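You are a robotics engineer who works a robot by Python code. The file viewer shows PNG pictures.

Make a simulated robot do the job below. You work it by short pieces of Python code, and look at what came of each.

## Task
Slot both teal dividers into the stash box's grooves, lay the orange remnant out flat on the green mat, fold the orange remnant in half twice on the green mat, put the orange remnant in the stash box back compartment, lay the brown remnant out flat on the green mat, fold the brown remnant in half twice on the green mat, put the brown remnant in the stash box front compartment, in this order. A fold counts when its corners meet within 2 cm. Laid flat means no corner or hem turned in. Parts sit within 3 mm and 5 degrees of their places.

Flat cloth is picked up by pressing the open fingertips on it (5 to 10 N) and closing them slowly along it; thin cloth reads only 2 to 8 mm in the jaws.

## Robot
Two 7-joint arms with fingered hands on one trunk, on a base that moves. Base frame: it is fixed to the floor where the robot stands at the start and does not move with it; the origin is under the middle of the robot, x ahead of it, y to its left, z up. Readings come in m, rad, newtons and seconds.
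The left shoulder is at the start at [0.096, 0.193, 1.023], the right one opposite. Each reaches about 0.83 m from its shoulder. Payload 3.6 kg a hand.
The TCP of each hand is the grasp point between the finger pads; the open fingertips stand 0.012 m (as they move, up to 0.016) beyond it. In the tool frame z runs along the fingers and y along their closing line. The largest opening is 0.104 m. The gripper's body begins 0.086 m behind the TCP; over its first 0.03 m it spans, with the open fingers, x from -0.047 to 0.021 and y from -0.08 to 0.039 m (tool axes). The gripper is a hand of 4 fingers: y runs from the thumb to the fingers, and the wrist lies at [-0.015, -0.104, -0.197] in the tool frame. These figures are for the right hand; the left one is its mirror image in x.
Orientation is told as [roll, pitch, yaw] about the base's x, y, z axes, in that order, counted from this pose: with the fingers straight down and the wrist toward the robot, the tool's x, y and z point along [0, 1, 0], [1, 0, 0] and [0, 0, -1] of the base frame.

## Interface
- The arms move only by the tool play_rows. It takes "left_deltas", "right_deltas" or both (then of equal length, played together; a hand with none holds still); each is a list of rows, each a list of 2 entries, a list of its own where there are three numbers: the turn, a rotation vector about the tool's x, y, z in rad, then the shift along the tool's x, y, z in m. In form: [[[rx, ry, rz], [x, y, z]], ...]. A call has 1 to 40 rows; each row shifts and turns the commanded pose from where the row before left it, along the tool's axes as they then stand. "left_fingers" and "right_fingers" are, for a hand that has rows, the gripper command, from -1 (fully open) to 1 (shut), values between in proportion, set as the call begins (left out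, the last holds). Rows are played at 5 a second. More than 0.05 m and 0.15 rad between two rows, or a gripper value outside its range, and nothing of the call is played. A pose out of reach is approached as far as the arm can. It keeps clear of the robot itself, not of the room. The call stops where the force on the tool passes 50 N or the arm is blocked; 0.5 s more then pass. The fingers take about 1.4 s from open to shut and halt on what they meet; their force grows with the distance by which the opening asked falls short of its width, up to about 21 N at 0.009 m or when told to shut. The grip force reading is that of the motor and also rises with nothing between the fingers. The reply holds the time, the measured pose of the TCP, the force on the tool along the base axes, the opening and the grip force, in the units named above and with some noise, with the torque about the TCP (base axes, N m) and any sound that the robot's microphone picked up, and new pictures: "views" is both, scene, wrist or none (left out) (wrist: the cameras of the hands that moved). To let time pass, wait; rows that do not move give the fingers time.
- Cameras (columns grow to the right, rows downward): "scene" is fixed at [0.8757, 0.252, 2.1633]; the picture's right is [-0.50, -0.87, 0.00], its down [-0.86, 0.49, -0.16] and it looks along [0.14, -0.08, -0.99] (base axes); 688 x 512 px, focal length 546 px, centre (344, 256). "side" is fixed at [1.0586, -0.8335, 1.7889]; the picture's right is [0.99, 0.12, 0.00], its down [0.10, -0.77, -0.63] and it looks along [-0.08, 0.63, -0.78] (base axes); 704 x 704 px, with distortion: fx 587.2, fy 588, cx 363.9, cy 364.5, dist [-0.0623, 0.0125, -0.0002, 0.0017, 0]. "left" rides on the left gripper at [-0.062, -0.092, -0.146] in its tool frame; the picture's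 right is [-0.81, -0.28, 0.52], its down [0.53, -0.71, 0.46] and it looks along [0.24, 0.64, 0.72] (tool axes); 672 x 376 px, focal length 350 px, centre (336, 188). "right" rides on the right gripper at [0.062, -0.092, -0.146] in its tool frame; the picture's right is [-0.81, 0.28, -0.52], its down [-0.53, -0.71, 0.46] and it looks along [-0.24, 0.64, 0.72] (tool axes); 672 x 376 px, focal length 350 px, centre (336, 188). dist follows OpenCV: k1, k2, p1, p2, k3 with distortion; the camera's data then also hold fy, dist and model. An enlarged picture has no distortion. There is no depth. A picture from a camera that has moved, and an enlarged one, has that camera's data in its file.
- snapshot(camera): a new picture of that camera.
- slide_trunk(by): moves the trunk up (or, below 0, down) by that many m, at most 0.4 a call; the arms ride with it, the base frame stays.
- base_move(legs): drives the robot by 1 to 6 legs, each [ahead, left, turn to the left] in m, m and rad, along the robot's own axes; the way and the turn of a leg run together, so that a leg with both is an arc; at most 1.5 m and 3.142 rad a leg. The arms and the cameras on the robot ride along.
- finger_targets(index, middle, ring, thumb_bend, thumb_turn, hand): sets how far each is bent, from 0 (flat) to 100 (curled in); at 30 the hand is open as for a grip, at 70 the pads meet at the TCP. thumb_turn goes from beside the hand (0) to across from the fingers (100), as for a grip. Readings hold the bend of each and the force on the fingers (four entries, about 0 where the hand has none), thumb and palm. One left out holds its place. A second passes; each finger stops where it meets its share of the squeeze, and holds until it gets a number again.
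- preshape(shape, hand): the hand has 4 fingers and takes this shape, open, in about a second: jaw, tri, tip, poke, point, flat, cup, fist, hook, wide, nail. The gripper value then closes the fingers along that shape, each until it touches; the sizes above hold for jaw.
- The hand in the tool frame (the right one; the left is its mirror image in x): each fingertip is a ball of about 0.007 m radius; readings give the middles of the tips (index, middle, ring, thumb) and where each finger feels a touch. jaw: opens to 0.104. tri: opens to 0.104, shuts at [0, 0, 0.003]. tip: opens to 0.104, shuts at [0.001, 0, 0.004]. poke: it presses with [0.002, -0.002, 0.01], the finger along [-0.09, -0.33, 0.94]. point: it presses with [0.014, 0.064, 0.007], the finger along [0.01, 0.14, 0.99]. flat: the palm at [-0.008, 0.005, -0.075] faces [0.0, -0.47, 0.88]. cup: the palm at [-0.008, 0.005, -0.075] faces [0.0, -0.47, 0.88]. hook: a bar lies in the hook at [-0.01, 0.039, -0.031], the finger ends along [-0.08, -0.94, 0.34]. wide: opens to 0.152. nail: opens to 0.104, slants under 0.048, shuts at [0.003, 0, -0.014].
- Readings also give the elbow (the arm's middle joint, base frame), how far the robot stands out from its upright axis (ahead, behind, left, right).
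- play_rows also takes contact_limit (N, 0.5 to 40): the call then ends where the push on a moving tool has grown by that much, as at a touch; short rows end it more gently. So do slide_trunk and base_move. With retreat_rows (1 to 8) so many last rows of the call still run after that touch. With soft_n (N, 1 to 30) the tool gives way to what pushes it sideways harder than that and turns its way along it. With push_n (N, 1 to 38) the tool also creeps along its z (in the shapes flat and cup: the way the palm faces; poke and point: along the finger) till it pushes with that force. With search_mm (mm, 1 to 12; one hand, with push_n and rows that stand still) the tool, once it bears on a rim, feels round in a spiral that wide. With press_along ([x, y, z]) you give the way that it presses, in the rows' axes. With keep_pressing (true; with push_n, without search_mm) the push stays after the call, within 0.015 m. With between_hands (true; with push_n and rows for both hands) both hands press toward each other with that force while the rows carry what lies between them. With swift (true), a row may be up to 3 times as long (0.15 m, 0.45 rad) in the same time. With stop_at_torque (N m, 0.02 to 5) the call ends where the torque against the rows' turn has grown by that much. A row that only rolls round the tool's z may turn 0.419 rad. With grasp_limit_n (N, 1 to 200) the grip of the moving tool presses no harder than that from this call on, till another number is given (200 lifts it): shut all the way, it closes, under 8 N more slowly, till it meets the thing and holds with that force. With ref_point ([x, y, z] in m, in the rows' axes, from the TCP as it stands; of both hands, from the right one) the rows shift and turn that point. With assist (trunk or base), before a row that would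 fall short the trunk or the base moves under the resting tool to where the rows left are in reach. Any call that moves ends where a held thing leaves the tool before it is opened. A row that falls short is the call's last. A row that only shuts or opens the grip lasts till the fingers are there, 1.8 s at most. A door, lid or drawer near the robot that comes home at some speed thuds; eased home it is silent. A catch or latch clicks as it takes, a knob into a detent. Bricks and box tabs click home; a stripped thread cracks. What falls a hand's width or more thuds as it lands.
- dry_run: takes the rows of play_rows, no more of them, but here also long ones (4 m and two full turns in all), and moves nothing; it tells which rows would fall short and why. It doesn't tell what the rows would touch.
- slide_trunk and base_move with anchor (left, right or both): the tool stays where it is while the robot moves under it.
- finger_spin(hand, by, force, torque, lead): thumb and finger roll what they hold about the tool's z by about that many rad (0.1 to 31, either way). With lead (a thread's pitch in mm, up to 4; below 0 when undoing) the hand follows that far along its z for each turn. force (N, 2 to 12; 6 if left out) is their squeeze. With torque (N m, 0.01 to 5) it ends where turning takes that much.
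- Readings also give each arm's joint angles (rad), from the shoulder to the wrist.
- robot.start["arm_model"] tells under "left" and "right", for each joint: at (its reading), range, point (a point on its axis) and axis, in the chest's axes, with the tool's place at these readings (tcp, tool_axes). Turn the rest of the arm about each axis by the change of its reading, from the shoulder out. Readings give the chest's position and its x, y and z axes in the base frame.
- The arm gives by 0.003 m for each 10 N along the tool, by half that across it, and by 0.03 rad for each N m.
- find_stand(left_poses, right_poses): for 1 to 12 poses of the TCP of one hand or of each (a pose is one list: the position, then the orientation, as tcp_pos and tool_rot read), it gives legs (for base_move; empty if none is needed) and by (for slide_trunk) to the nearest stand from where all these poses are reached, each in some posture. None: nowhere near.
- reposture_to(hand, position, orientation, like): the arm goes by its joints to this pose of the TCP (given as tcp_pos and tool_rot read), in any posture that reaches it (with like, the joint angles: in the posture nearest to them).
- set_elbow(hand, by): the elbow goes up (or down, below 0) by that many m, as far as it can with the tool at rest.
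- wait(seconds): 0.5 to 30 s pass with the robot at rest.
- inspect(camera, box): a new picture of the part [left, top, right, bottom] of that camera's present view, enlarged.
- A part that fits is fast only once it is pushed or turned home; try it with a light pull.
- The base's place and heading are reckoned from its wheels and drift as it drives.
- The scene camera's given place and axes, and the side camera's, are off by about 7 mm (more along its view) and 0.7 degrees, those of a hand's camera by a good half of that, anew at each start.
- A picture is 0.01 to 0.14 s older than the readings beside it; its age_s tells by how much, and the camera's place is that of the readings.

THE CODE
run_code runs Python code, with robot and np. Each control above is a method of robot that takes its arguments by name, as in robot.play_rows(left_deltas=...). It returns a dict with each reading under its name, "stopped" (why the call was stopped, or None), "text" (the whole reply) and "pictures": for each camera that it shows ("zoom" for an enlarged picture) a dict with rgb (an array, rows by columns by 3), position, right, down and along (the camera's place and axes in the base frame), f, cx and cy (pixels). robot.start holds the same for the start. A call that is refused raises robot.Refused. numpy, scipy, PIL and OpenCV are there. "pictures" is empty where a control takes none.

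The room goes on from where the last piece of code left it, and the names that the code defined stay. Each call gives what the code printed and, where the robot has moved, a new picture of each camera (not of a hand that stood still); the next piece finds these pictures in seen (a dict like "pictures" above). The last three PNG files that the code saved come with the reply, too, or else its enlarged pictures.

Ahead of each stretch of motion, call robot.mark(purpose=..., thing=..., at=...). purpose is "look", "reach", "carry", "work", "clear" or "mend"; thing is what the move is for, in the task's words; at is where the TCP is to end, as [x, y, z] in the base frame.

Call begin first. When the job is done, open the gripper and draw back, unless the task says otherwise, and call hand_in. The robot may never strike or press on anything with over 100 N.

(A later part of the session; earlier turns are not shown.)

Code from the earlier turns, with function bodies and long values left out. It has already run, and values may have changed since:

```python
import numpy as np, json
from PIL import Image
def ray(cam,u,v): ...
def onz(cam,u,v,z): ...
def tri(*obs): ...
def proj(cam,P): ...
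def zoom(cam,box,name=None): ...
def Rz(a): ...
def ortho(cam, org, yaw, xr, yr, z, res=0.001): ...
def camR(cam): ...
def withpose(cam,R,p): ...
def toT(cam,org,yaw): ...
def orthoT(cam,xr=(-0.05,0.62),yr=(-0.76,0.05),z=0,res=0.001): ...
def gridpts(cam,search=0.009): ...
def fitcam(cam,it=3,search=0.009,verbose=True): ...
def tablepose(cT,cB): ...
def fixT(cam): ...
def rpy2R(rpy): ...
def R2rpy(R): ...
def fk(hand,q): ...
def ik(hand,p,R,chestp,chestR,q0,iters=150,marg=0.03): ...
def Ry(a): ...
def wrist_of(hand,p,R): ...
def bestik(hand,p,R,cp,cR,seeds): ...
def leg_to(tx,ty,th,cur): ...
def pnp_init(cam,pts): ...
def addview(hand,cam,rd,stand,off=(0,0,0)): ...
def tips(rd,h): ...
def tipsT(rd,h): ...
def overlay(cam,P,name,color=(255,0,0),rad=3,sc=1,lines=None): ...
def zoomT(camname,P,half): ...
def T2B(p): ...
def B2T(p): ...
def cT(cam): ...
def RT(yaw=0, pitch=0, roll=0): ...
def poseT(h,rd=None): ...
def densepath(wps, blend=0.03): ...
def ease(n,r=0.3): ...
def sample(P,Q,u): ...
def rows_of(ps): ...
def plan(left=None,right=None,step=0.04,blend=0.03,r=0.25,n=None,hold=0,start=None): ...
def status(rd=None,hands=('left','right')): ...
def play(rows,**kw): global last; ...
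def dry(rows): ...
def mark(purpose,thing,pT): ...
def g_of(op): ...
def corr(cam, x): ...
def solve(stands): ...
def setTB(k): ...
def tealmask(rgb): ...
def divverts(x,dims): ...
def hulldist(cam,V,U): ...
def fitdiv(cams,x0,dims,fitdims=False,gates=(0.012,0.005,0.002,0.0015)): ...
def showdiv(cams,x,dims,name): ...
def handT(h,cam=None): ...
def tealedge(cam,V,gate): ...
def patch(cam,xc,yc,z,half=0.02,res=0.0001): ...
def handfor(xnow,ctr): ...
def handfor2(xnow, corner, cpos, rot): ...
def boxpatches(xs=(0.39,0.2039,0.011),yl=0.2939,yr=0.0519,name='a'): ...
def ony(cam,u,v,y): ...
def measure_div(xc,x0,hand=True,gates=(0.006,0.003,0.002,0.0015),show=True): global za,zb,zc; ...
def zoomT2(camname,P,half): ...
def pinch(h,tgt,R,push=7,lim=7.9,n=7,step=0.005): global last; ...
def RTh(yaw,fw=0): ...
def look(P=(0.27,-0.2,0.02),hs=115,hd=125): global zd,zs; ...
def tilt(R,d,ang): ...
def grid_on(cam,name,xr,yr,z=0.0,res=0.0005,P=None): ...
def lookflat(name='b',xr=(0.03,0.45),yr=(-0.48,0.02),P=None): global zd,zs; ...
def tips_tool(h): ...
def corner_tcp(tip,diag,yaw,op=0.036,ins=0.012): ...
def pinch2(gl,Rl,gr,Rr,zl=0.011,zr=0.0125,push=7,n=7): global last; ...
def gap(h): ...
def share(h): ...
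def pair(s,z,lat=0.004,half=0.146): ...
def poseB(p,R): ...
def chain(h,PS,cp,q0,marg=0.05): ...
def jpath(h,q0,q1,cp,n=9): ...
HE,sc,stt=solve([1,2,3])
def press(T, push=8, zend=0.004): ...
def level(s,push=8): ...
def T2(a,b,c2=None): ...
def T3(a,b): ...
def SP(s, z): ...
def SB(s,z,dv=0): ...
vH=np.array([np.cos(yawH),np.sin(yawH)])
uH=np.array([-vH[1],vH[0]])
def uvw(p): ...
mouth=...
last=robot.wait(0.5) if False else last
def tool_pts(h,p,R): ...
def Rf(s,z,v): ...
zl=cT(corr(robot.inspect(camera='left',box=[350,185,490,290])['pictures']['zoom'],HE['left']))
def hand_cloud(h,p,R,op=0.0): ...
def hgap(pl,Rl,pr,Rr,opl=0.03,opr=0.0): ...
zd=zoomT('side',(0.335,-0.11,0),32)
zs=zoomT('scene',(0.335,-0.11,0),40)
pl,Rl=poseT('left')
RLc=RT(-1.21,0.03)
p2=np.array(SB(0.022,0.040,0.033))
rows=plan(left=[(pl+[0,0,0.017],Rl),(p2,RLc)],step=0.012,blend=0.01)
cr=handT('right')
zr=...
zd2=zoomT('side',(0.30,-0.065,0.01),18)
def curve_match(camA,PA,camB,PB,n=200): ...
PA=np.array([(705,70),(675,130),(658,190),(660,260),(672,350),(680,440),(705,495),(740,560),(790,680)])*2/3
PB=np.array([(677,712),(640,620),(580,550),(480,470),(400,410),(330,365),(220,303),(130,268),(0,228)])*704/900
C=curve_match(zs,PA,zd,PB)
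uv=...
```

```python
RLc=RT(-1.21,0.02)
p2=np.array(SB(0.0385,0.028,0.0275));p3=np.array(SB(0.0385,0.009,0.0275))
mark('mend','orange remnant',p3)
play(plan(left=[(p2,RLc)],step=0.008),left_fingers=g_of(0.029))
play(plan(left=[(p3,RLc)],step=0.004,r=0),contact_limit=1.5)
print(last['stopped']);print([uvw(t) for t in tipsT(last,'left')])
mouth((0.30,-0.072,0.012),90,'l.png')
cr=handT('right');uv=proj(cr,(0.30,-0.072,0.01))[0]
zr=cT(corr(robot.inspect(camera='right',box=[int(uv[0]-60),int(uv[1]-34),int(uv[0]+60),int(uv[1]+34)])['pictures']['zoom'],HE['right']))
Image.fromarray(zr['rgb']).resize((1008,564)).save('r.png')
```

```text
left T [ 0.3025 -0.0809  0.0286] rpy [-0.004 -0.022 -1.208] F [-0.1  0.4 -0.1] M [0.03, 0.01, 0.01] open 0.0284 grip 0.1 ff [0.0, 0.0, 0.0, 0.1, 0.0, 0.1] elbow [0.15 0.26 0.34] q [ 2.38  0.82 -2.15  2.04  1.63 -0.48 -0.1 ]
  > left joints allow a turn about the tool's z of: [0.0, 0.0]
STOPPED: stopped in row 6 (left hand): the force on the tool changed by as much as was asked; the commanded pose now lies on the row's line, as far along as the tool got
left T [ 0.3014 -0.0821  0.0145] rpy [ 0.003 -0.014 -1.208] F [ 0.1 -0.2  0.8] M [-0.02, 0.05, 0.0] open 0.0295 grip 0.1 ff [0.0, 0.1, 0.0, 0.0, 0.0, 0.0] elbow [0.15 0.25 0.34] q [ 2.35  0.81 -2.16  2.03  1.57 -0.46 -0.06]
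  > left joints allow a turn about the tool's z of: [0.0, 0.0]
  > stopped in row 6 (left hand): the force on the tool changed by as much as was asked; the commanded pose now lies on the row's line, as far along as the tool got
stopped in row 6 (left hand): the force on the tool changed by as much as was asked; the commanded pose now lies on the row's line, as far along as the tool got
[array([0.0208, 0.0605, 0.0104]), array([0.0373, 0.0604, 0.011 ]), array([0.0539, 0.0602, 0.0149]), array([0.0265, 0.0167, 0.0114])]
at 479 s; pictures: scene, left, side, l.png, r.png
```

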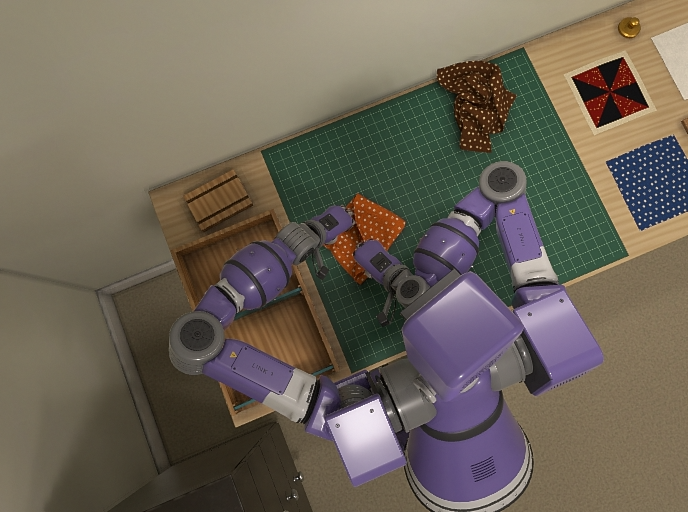

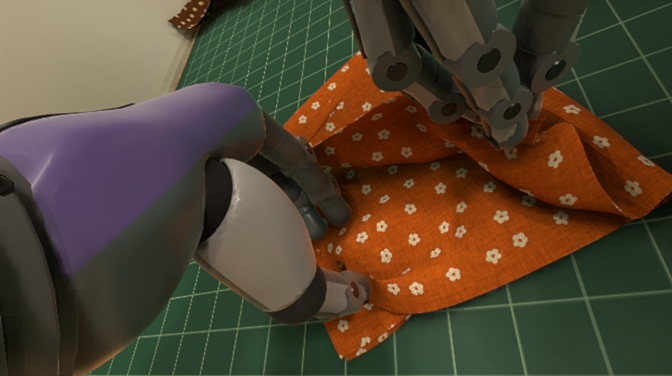

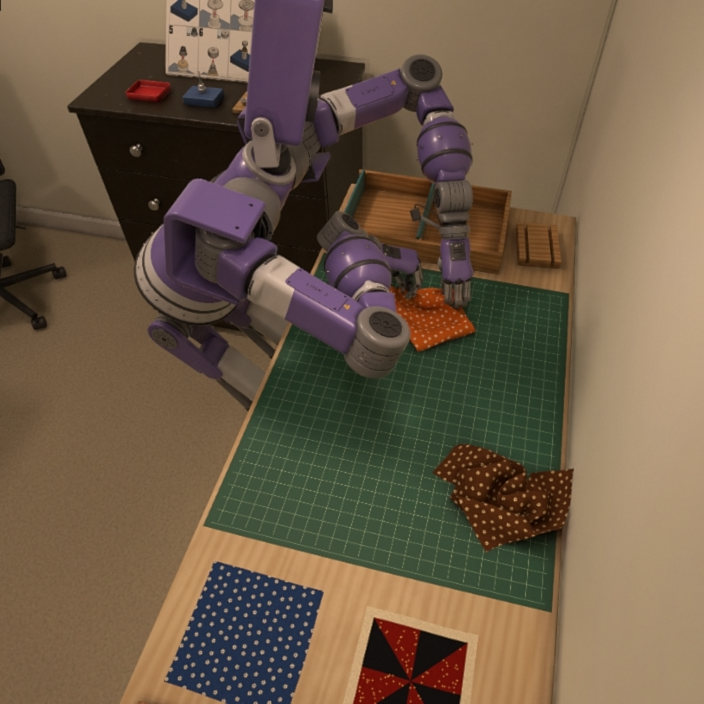

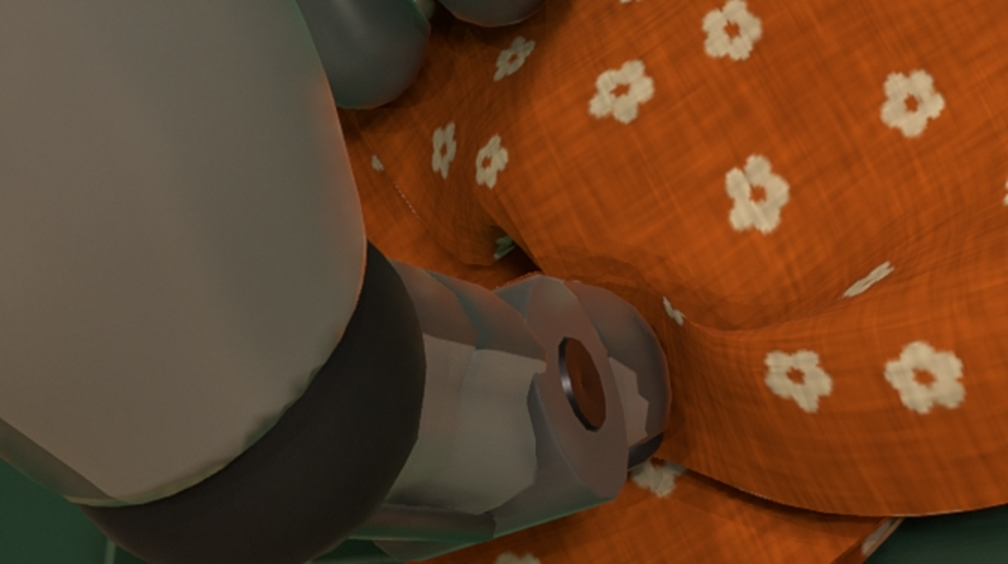

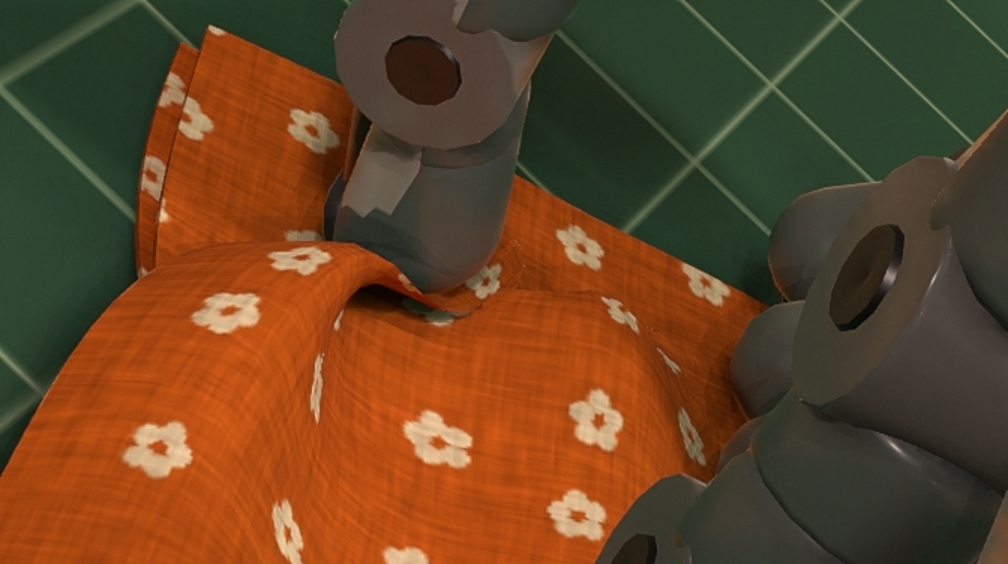

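```python
pl,Rl=poseT('left');RLc=RT(-1.21,0.03)
y=Rl[:,1].copy();y[2]=0;y/=np.linalg.norm(y)
p1=pl-0.015*y;p1[2]=0.0146
play(plan(left=[(p1,RLc)],n=3,r=0,hold=4),left_fingers=1,grasp_limit_n=7.9)
print(gap('left'));print([uvw(t) for t in tipsT(last,'left')])
pl,Rl=poseT('left')
p2=pl+[0,0,0.02]
play(plan(left=[(p2,RLc)],step=0.006))
print(gap('left'))
mouth((0.295,-0.06,0.02),110,'l.png')
cr=handT('right');uv=proj(cr,(0.30,-0.066,0.015))[0]
zr=cT(corr(robot.inspect(camera='right',box=[int(uv[0]-70),int(uv[1]-39),int(uv[0]+70),int(uv[1]+39)])['pictures']['zoom'],HE['right']))
Image.fromarray(zr['rgb']).resize((1008,564)).save('r.png')
zd2=zoomT('side',(0.31,-0.085,0.01),30);Image.fromarray(zd2['rgb']).resize((900,900)).save('a.png')
```

```text
left T [ 0.2974 -0.0688  0.0166] rpy [ 0.002 -0.03  -1.215] F [-1.2 -0.4  4.1] M [-0.01, 0.0, 0.02] open 0.0 grip 7.4 ff [0.0, 0.0, 0.0, 0.0, 0.1, 0.0] elbow [0.14 0.27 0.33] q [ 2.35  0.87 -2.16  2.05  1.61 -0.46 -0.14]
  > left joints allow a turn about the tool's z of: [0.0, 0.0]
0.0106
[array([0.0204, 0.0299, 0.012 ]), array([0.0389, 0.0253, 0.0123]), array([0.0545, 0.0244, 0.0157]), array([0.0275, 0.017 , 0.0114])]
left T [ 0.2945 -0.0675  0.0345] rpy [ 0.002 -0.03  -1.215] F [0.7 0.3 0.3] M [-0.03, -0.02, -0.01] open 0.0 grip 8.1 ff [0.0, 0.0, 0.0, 0.0, 0.0, 0.0] elbow [0.13 0.27 0.34] q [ 2.38  0.89 -2.13  2.07  1.65 -0.51 -0.16]
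  > left joints allow a turn about the tool's z of: [3.142, 0.0]
0.0095
at 485 s; pictures: scene, left, side, l.png, r.png, a.png
```

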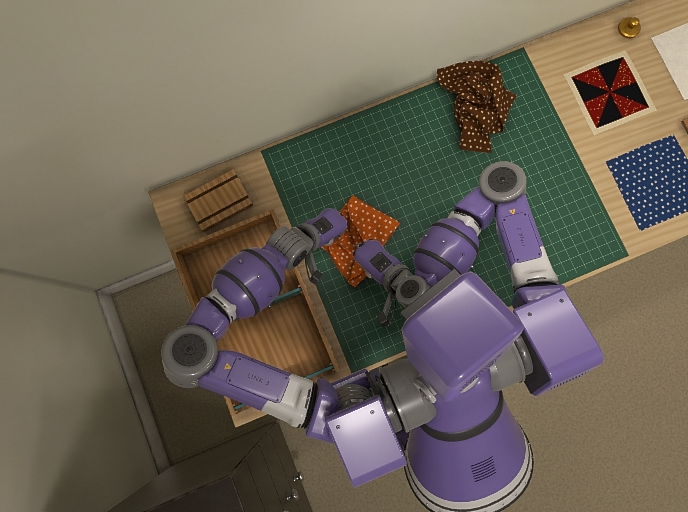

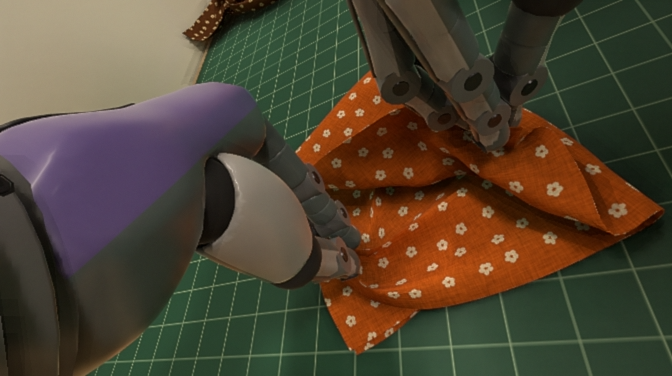

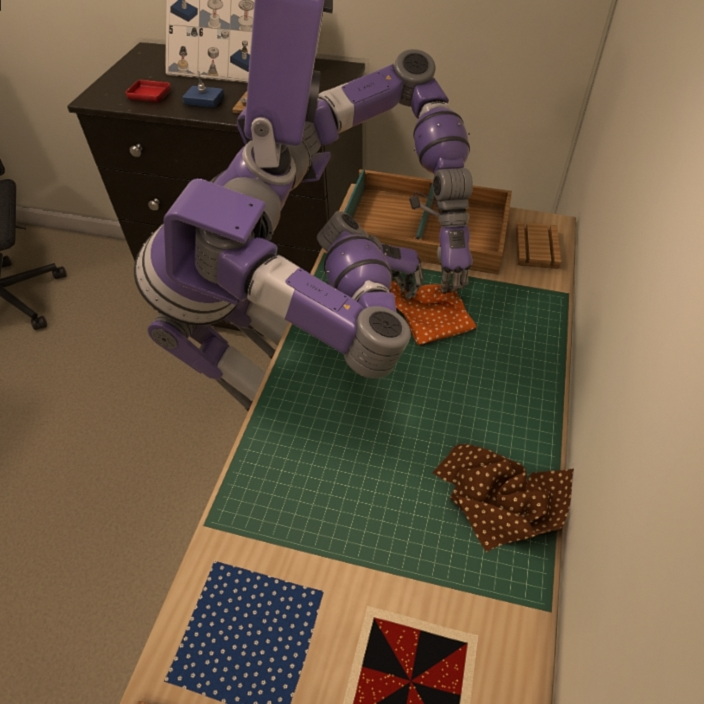

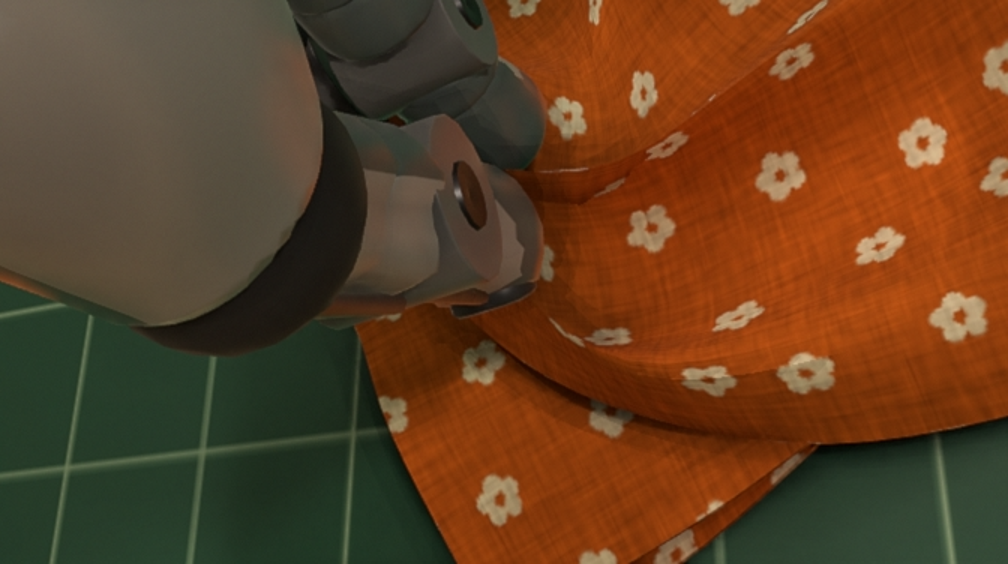

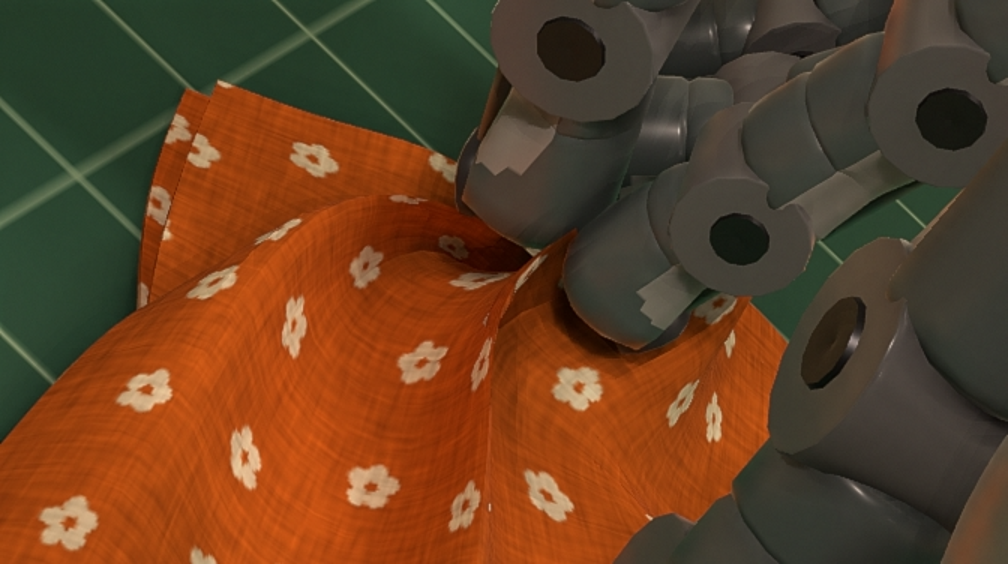

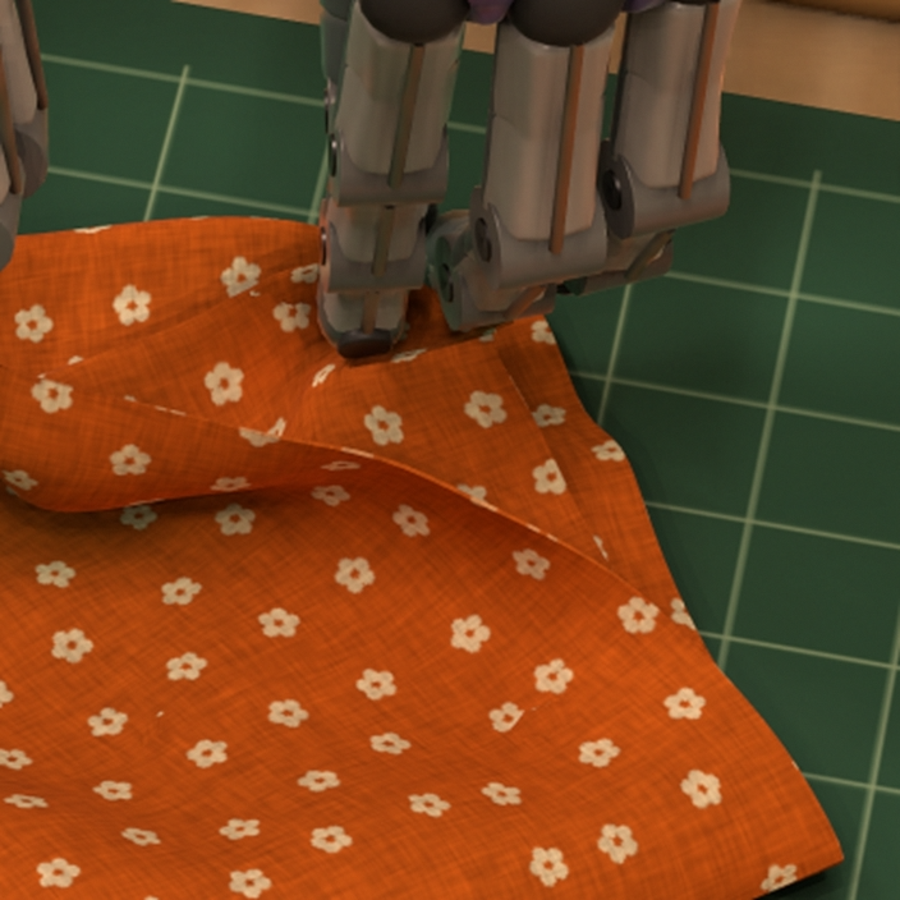

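```python
for uv in [(815,443),(610,400),(475,322)]:
    print(uv,[uvw(onz(zl,uv[0]*2/3,uv[1]*2/3,z)) for z in (0.004,0.01,0.016)])
for a,b in [((708,380),(278,231)),((806,372),(212,282)),((608,336),(368,266)),((737,316),(294,328)),((651,228),(424,360)),((560,330),(407,199)),((545,262),(472,280)),((500,497),(314,158)),((392,413),(442,166))]:
    r=tri((zl,a[0]*2/3,a[1]*2/3),(zr,b[0]*2/3,b[1]*2/3));print(a,uvw(r[0]),r[1])
print([uvw(t) for t in tipsT(last,'left')])
print('base corners',uvw(onz(zr,218*2/3,81*2/3,0.004)),uvw(onz(zr,185*2/3,90*2/3,0.002)))
k=704/900
print('FR',uvw(onz(zd2,843*k,858*k,0.008)))
for uv in [(545,315),(590,420),(625,455),(660,550),(715,665)]: print(uv,uvw(onz(zd2,uv[0]*k,uv[1]*k,0.004)))
mouth((0.30,-0.05,0.015),60,'l.png')
```

```text
(815, 443) [array([ 0.0066, -0.0109,  0.004 ]), array([ 0.0052, -0.0131,  0.01  ]), array([ 0.0037, -0.0153,  0.016 ])]
(610, 400) [array([0.0271, 0.0044, 0.004 ]), array([0.0249, 0.0017, 0.01  ]), array([ 0.0228, -0.0011,  0.016 ])]
(475, 322) [array([0.0407, 0.0221, 0.004 ]), array([0.038 , 0.0187, 0.01  ]), array([0.0354, 0.0154, 0.016 ])]
(708, 380) [ 0.0106 -0.0053  0.0202] [0.0008, 0.0008]
(806, 372) [ 0.0011 -0.0089  0.0181] [0.0005, 0.0005]
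(608, 336) [0.021  0.0068 0.0146] [0.0004, 0.0004]
(737, 316) [0.0064 0.0016 0.0143] [0.0003, 0.0003]
(651, 228) [0.0112 0.0153 0.0155] [0.0004, 0.0004]
(560, 330) [0.0231 0.0059 0.0231] [0.0004, 0.0004]
(545, 262) [0.024  0.0171 0.0179] [0.0005, 0.0005]
(500, 497) [ 0.043  -0.0006  0.0071] [0.0003, 0.0003]
(392, 413) [0.0527 0.014  0.0091] [0.0001, 0.0001]
[array([0.0199, 0.0277, 0.0301]), array([0.0363, 0.0219, 0.032 ]), array([0.0522, 0.0221, 0.0337]), array([0.0269, 0.0153, 0.0299])]
base corners [ 0.0506 -0.0131  0.004 ] [ 0.0485 -0.0158  0.002 ]
FR [0.0751 0.1284 0.008 ]
(545, 315) [0.0562 0.0078 0.004 ]
(590, 420) [0.0584 0.0312 0.004 ]
(625, 455) [0.0621 0.0393 0.004 ]
(660, 550) [0.0631 0.0598 0.004 ]
(715, 665) [0.0662 0.0843 0.004 ]
at 485 s; pictures: l.png
```

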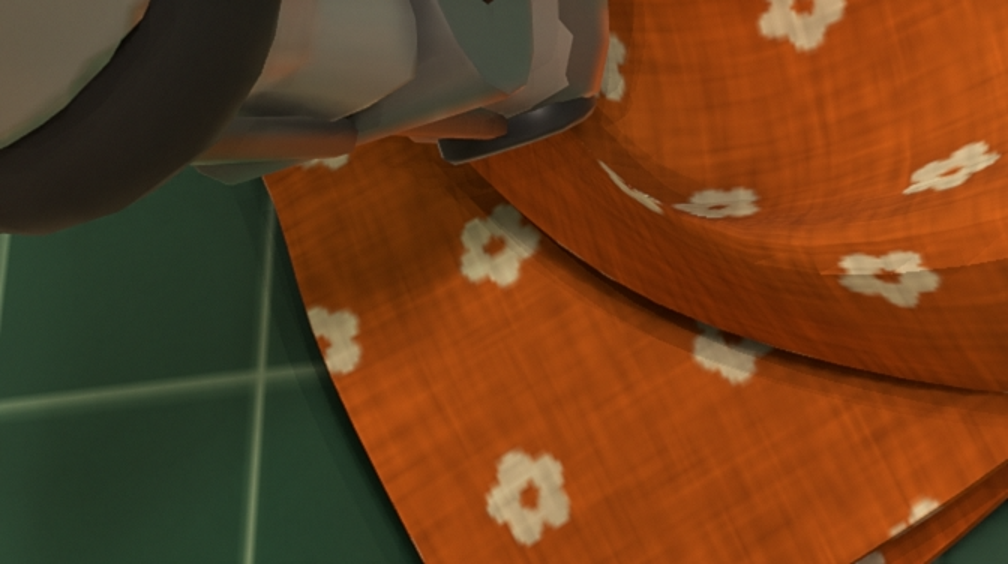

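```python
pl,Rl=poseT('left')
p2=pl+np.r_[0.006*uH+0.008*vH,0.025]
mark('mend','orange remnant',p2)
play(plan(left=[(p2,RLc)],step=0.008),grasp_limit_n=10)
print(gap('left'))
mouth((0.30,-0.055,0.035),100,'l.png')
cr=handT('right');uv=proj(cr,(0.30,-0.06,0.03))[0]
zr=cT(corr(robot.inspect(camera='right',box=[int(uv[0]-70),int(uv[1]-39),int(uv[0]+70),int(uv[1]+39)])['pictures']['zoom'],HE['right']))
Image.fromarray(zr['rgb']).resize((1008,564)).save('r.png')
zd2=zoomT('side',(0.31,-0.085,0.02),30);Image.fromarray(zd2['rgb']).resize((900,900)).save('a.png')
```

```text
left T [ 0.3023 -0.0576  0.0617] rpy [ 0.001 -0.031 -1.207] F [-0.3  0.5  0.7] M [0.0, 0.0, -0.01] open 0.0 grip 9.6 ff [0.0, 0.0, 0.0, 0.0, 0.1, 0.0] elbow [0.12 0.28 0.35] q [ 2.41  0.93 -2.08  2.06  1.74 -0.58 -0.22]
  > left joints allow a turn about the tool's z of: [2.967, 0.0]
0.0086
at 486 s; pictures: scene, left, side, l.png, r.png, a.png
```

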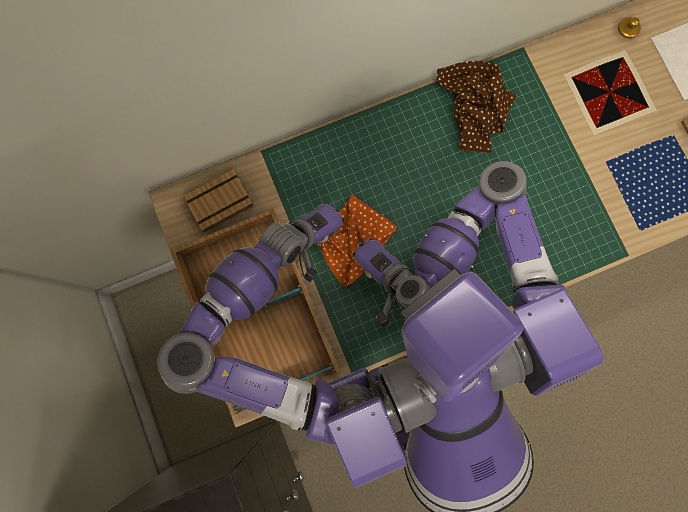

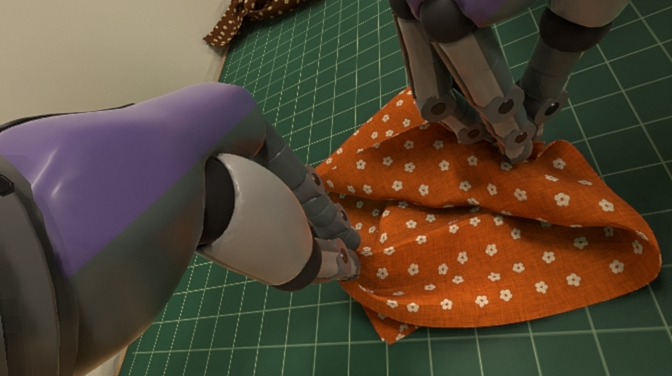

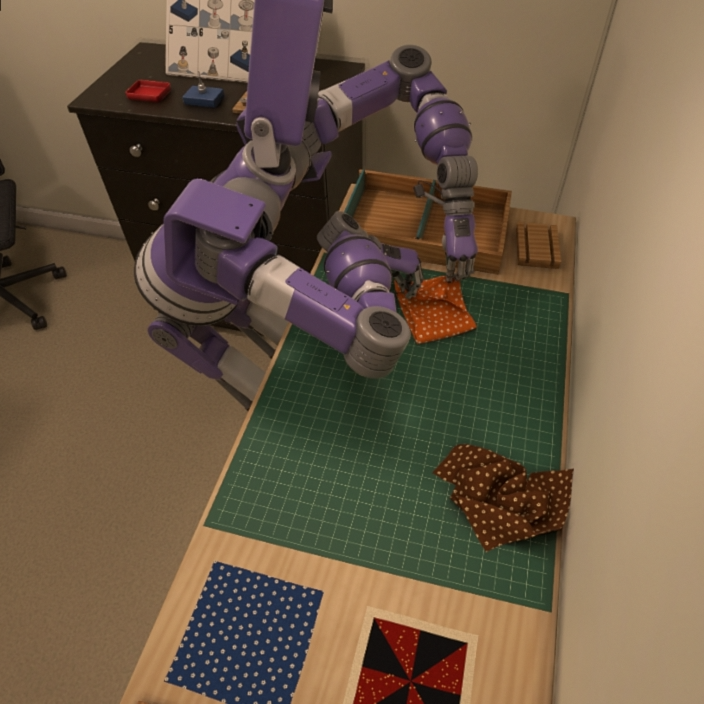

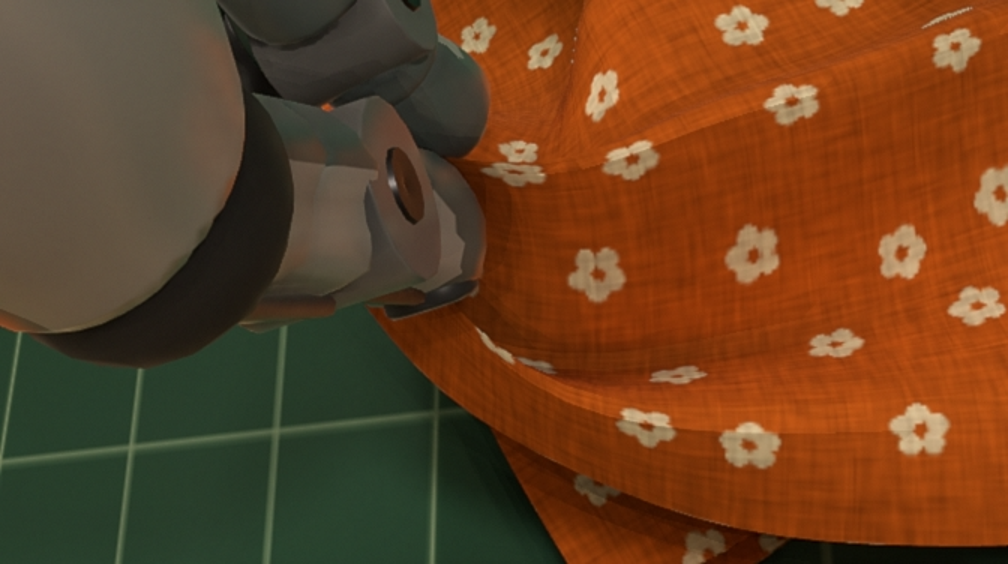

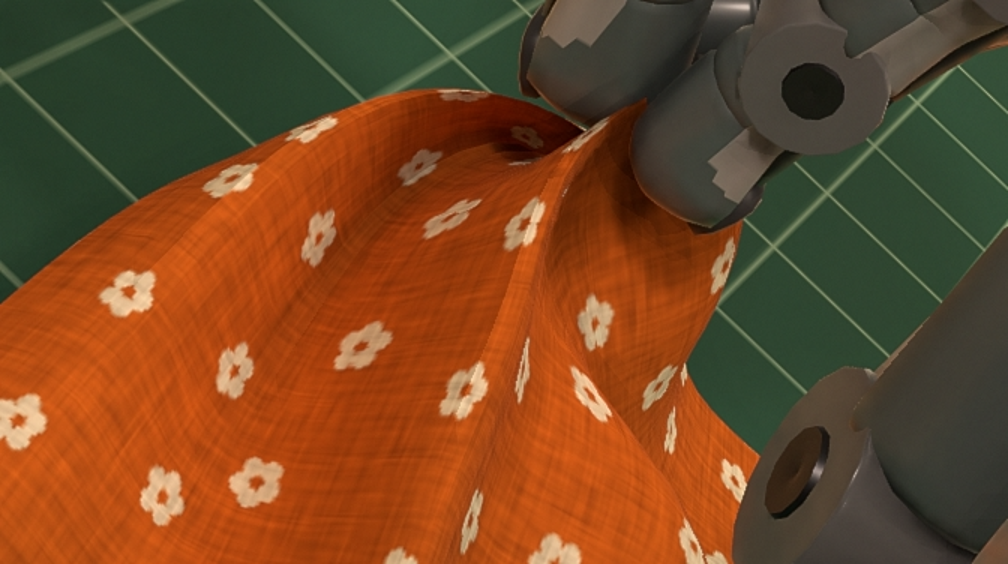

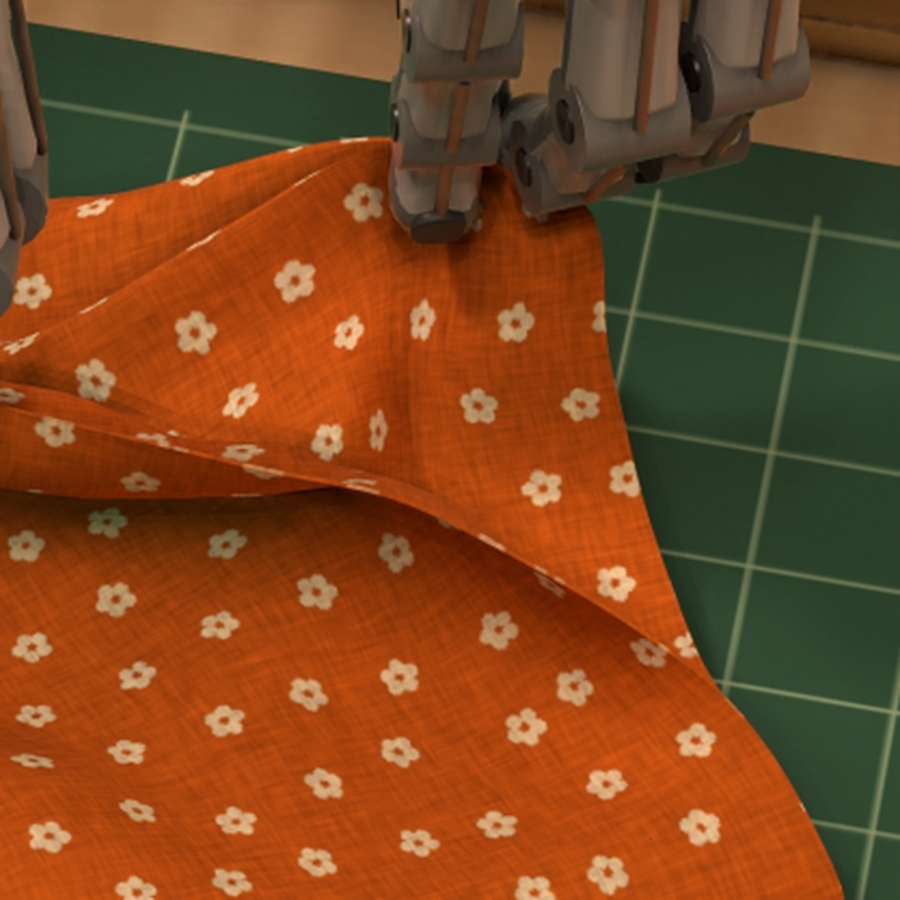

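```python
pr,Rr=poseT('right')
for pit in (-0.4,-0.55,-0.7):
  for yaw in (-1.21,-1.45,-1.7):
    R=RT(yaw,pit);out=[]
    for (s,z,v) in [(-0.005,0.055,0.04),(0.02,0.02,0.035)]:
        p=np.array(SB(s,z,v));out.append(hgap(p,R,pr,Rr,opl=0.0)[0])
    rows=plan(left=[(SB(-0.005,0.055,0.04),R),(SB(0.02,0.02,0.035),R)],step=0.03)
    print(pit,yaw,out,robot.dry_run(**rows)['text'][:90].replace('\n',' '))
print(uvw(poseT('left')[0]))
```

```text
-0.4 -1.21 [np.float64(0.05), np.float64(0.025)] every row is in reach left fingertips at the last pose, as now bent (base frame): [[1.119,
-0.4 -1.45 [np.float64(0.038), np.float64(0.036)] every row is in reach left fingertips at the last pose, as now bent (base frame): [[1.119,
-0.4 -1.7 [np.float64(0.026), np.float64(0.018)] every row is in reach left fingertips at the last pose, as now bent (base frame): [[1.118,
-0.55 -1.21 [np.float64(0.05), np.float64(0.024)] every row is in reach left fingertips at the last pose, as now bent (base frame): [[1.119,
-0.55 -1.45 [np.float64(0.035), np.float64(0.026)] every row is in reach left fingertips at the last pose, as now bent (base frame): [[1.119,
-0.55 -1.7 [np.float64(0.02), np.float64(0.019)] every row is in reach left fingertips at the last pose, as now bent (base frame): [[1.118,
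-0.7 -1.21 [np.float64(0.05), np.float64(0.024)] every row is in reach left fingertips at the last pose, as now bent (base frame): [[1.119,
-0.7 -1.45 [np.float64(0.035), np.float64(0.019)] every row is in reach left fingertips at the last pose, as now bent (base frame): [[1.119,
-0.7 -1.7 [np.float64(0.017), np.float64(0.02)] every row is in reach left fingertips at the last pose, as now bent (base frame): [[1.119,
[0.0361 0.0157 0.0617]
at 486 s; pictures: scene, side
```

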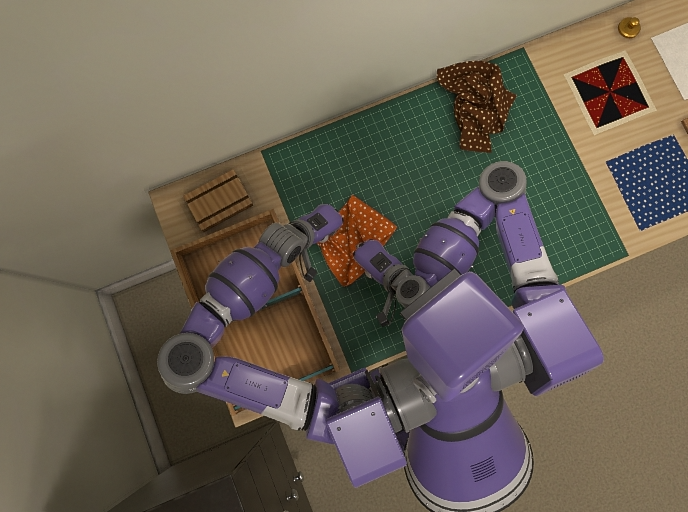

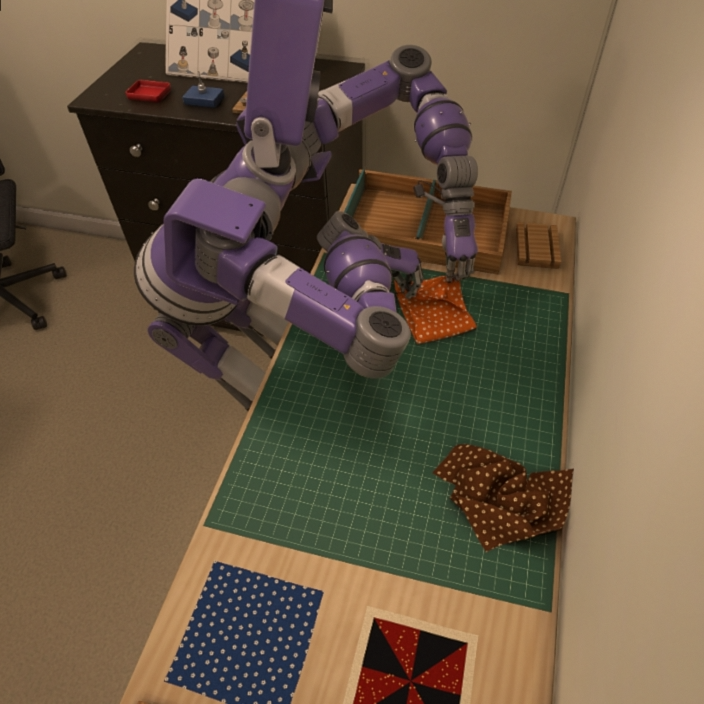

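```python
RLb=RT(-1.21,-0.65)
p2=np.array(SB(0.003,0.055,0.04))
mark('mend','orange remnant',p2)
play(plan(left=[(p2,RLb)],n=8))
print(gap('left'))
mouth((0.30,-0.04,0.035),110,'l.png')
zs=zoomT('scene',(0.29,-0.06,0.02),45);Image.fromarray(zs['rgb']).resize((1032,768)).save('s.png')
cr=handT('right');uv=proj(cr,(0.30,-0.045,0.03))[0]
zr=cT(corr(robot.inspect(camera='right',box=[int(uv[0]-80),int(uv[1]-45),int(uv[0]+80),int(uv[1]+45)])['pictures']['zoom'],HE['right']))
Image.fromarray(zr['rgb']).resize((1008,564)).save('r.png')
```

```text
left T [ 0.302  -0.0456  0.0535] rpy [-0.007  0.651 -1.212] F [0.5 0.6 0.7] M [-0.01, 0.0, 0.02] open 0.0 grip 10.7 ff [0.1, 0.0, 0.0, 0.0, 0.0, 0.1] elbow [0.2  0.15 0.4 ] q [ 2.52  0.44 -2.18  1.77  1.88 -1.11 -0.06]
  > left joints allow a turn about the tool's z of: [1.745, -2.793]
0.0078
at 488 s; pictures: scene, left, side, l.png, s.png, r.png
```

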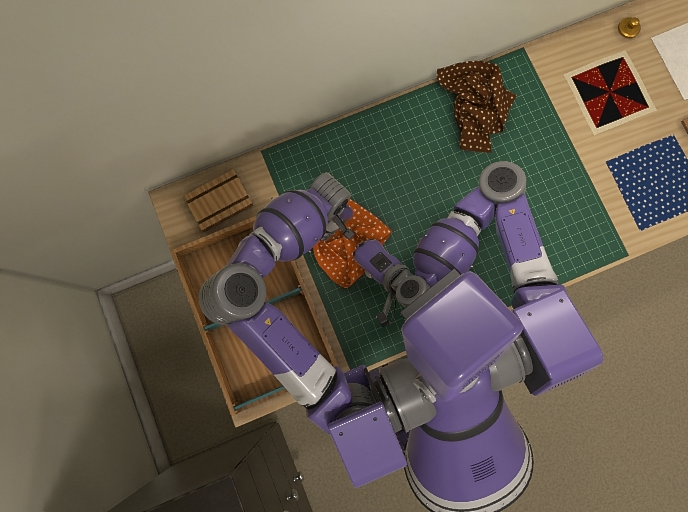

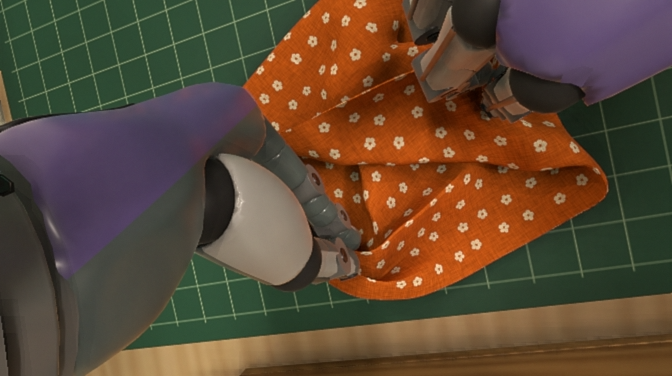

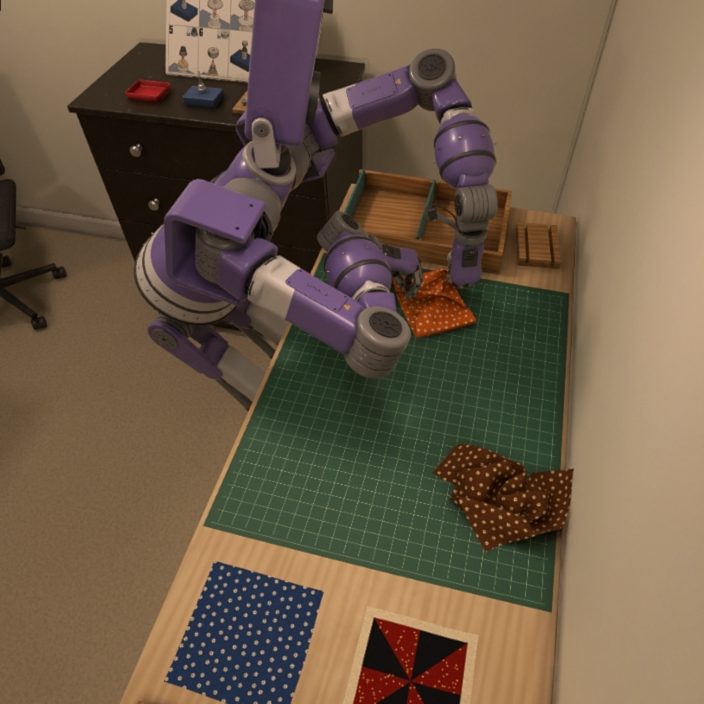

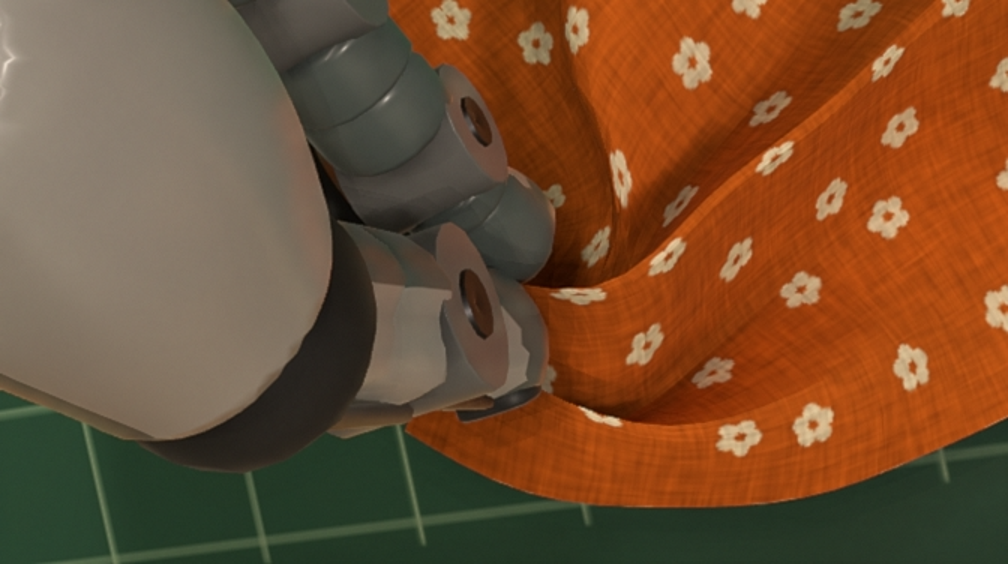

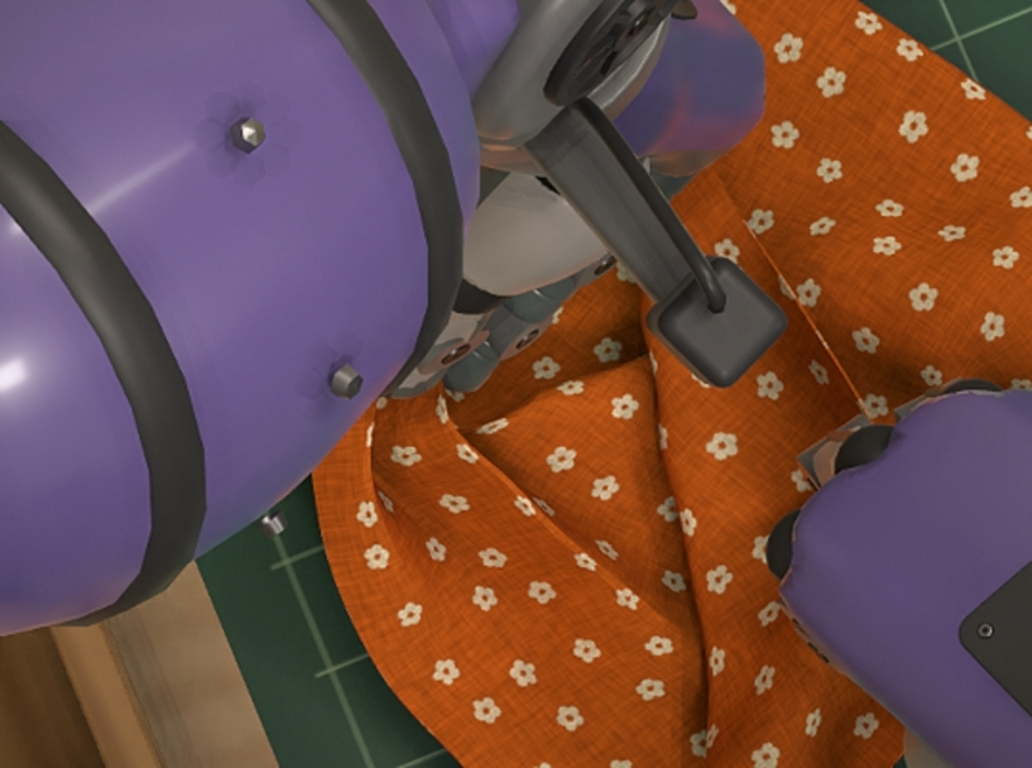

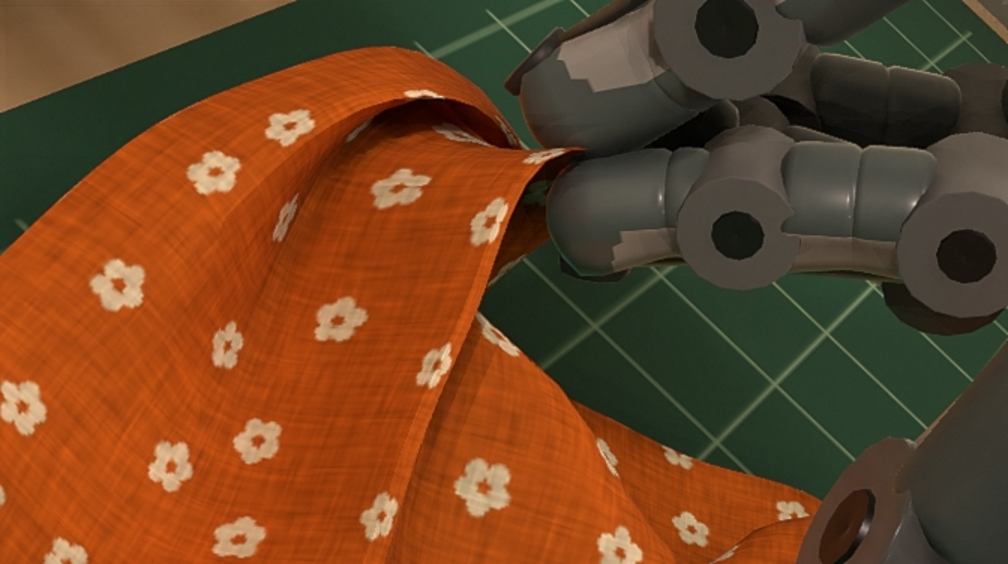

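```python
zd2=zoomT('side',(0.28,-0.09,0.02),50);Image.fromarray(zd2['rgb']).resize((1000,1000)).save('a.png')
cr=handT('right');Image.fromarray(cr['rgb']).resize((1344,752)).save('r.png')
zs=zoomT('scene',(0.26,-0.10,0.0),70);grid_on(zs,'b',(0.1,0.42),(-0.28,0.04),0.004)
```

```text
at 488 s; pictures: a.png, r.png, b.png
```

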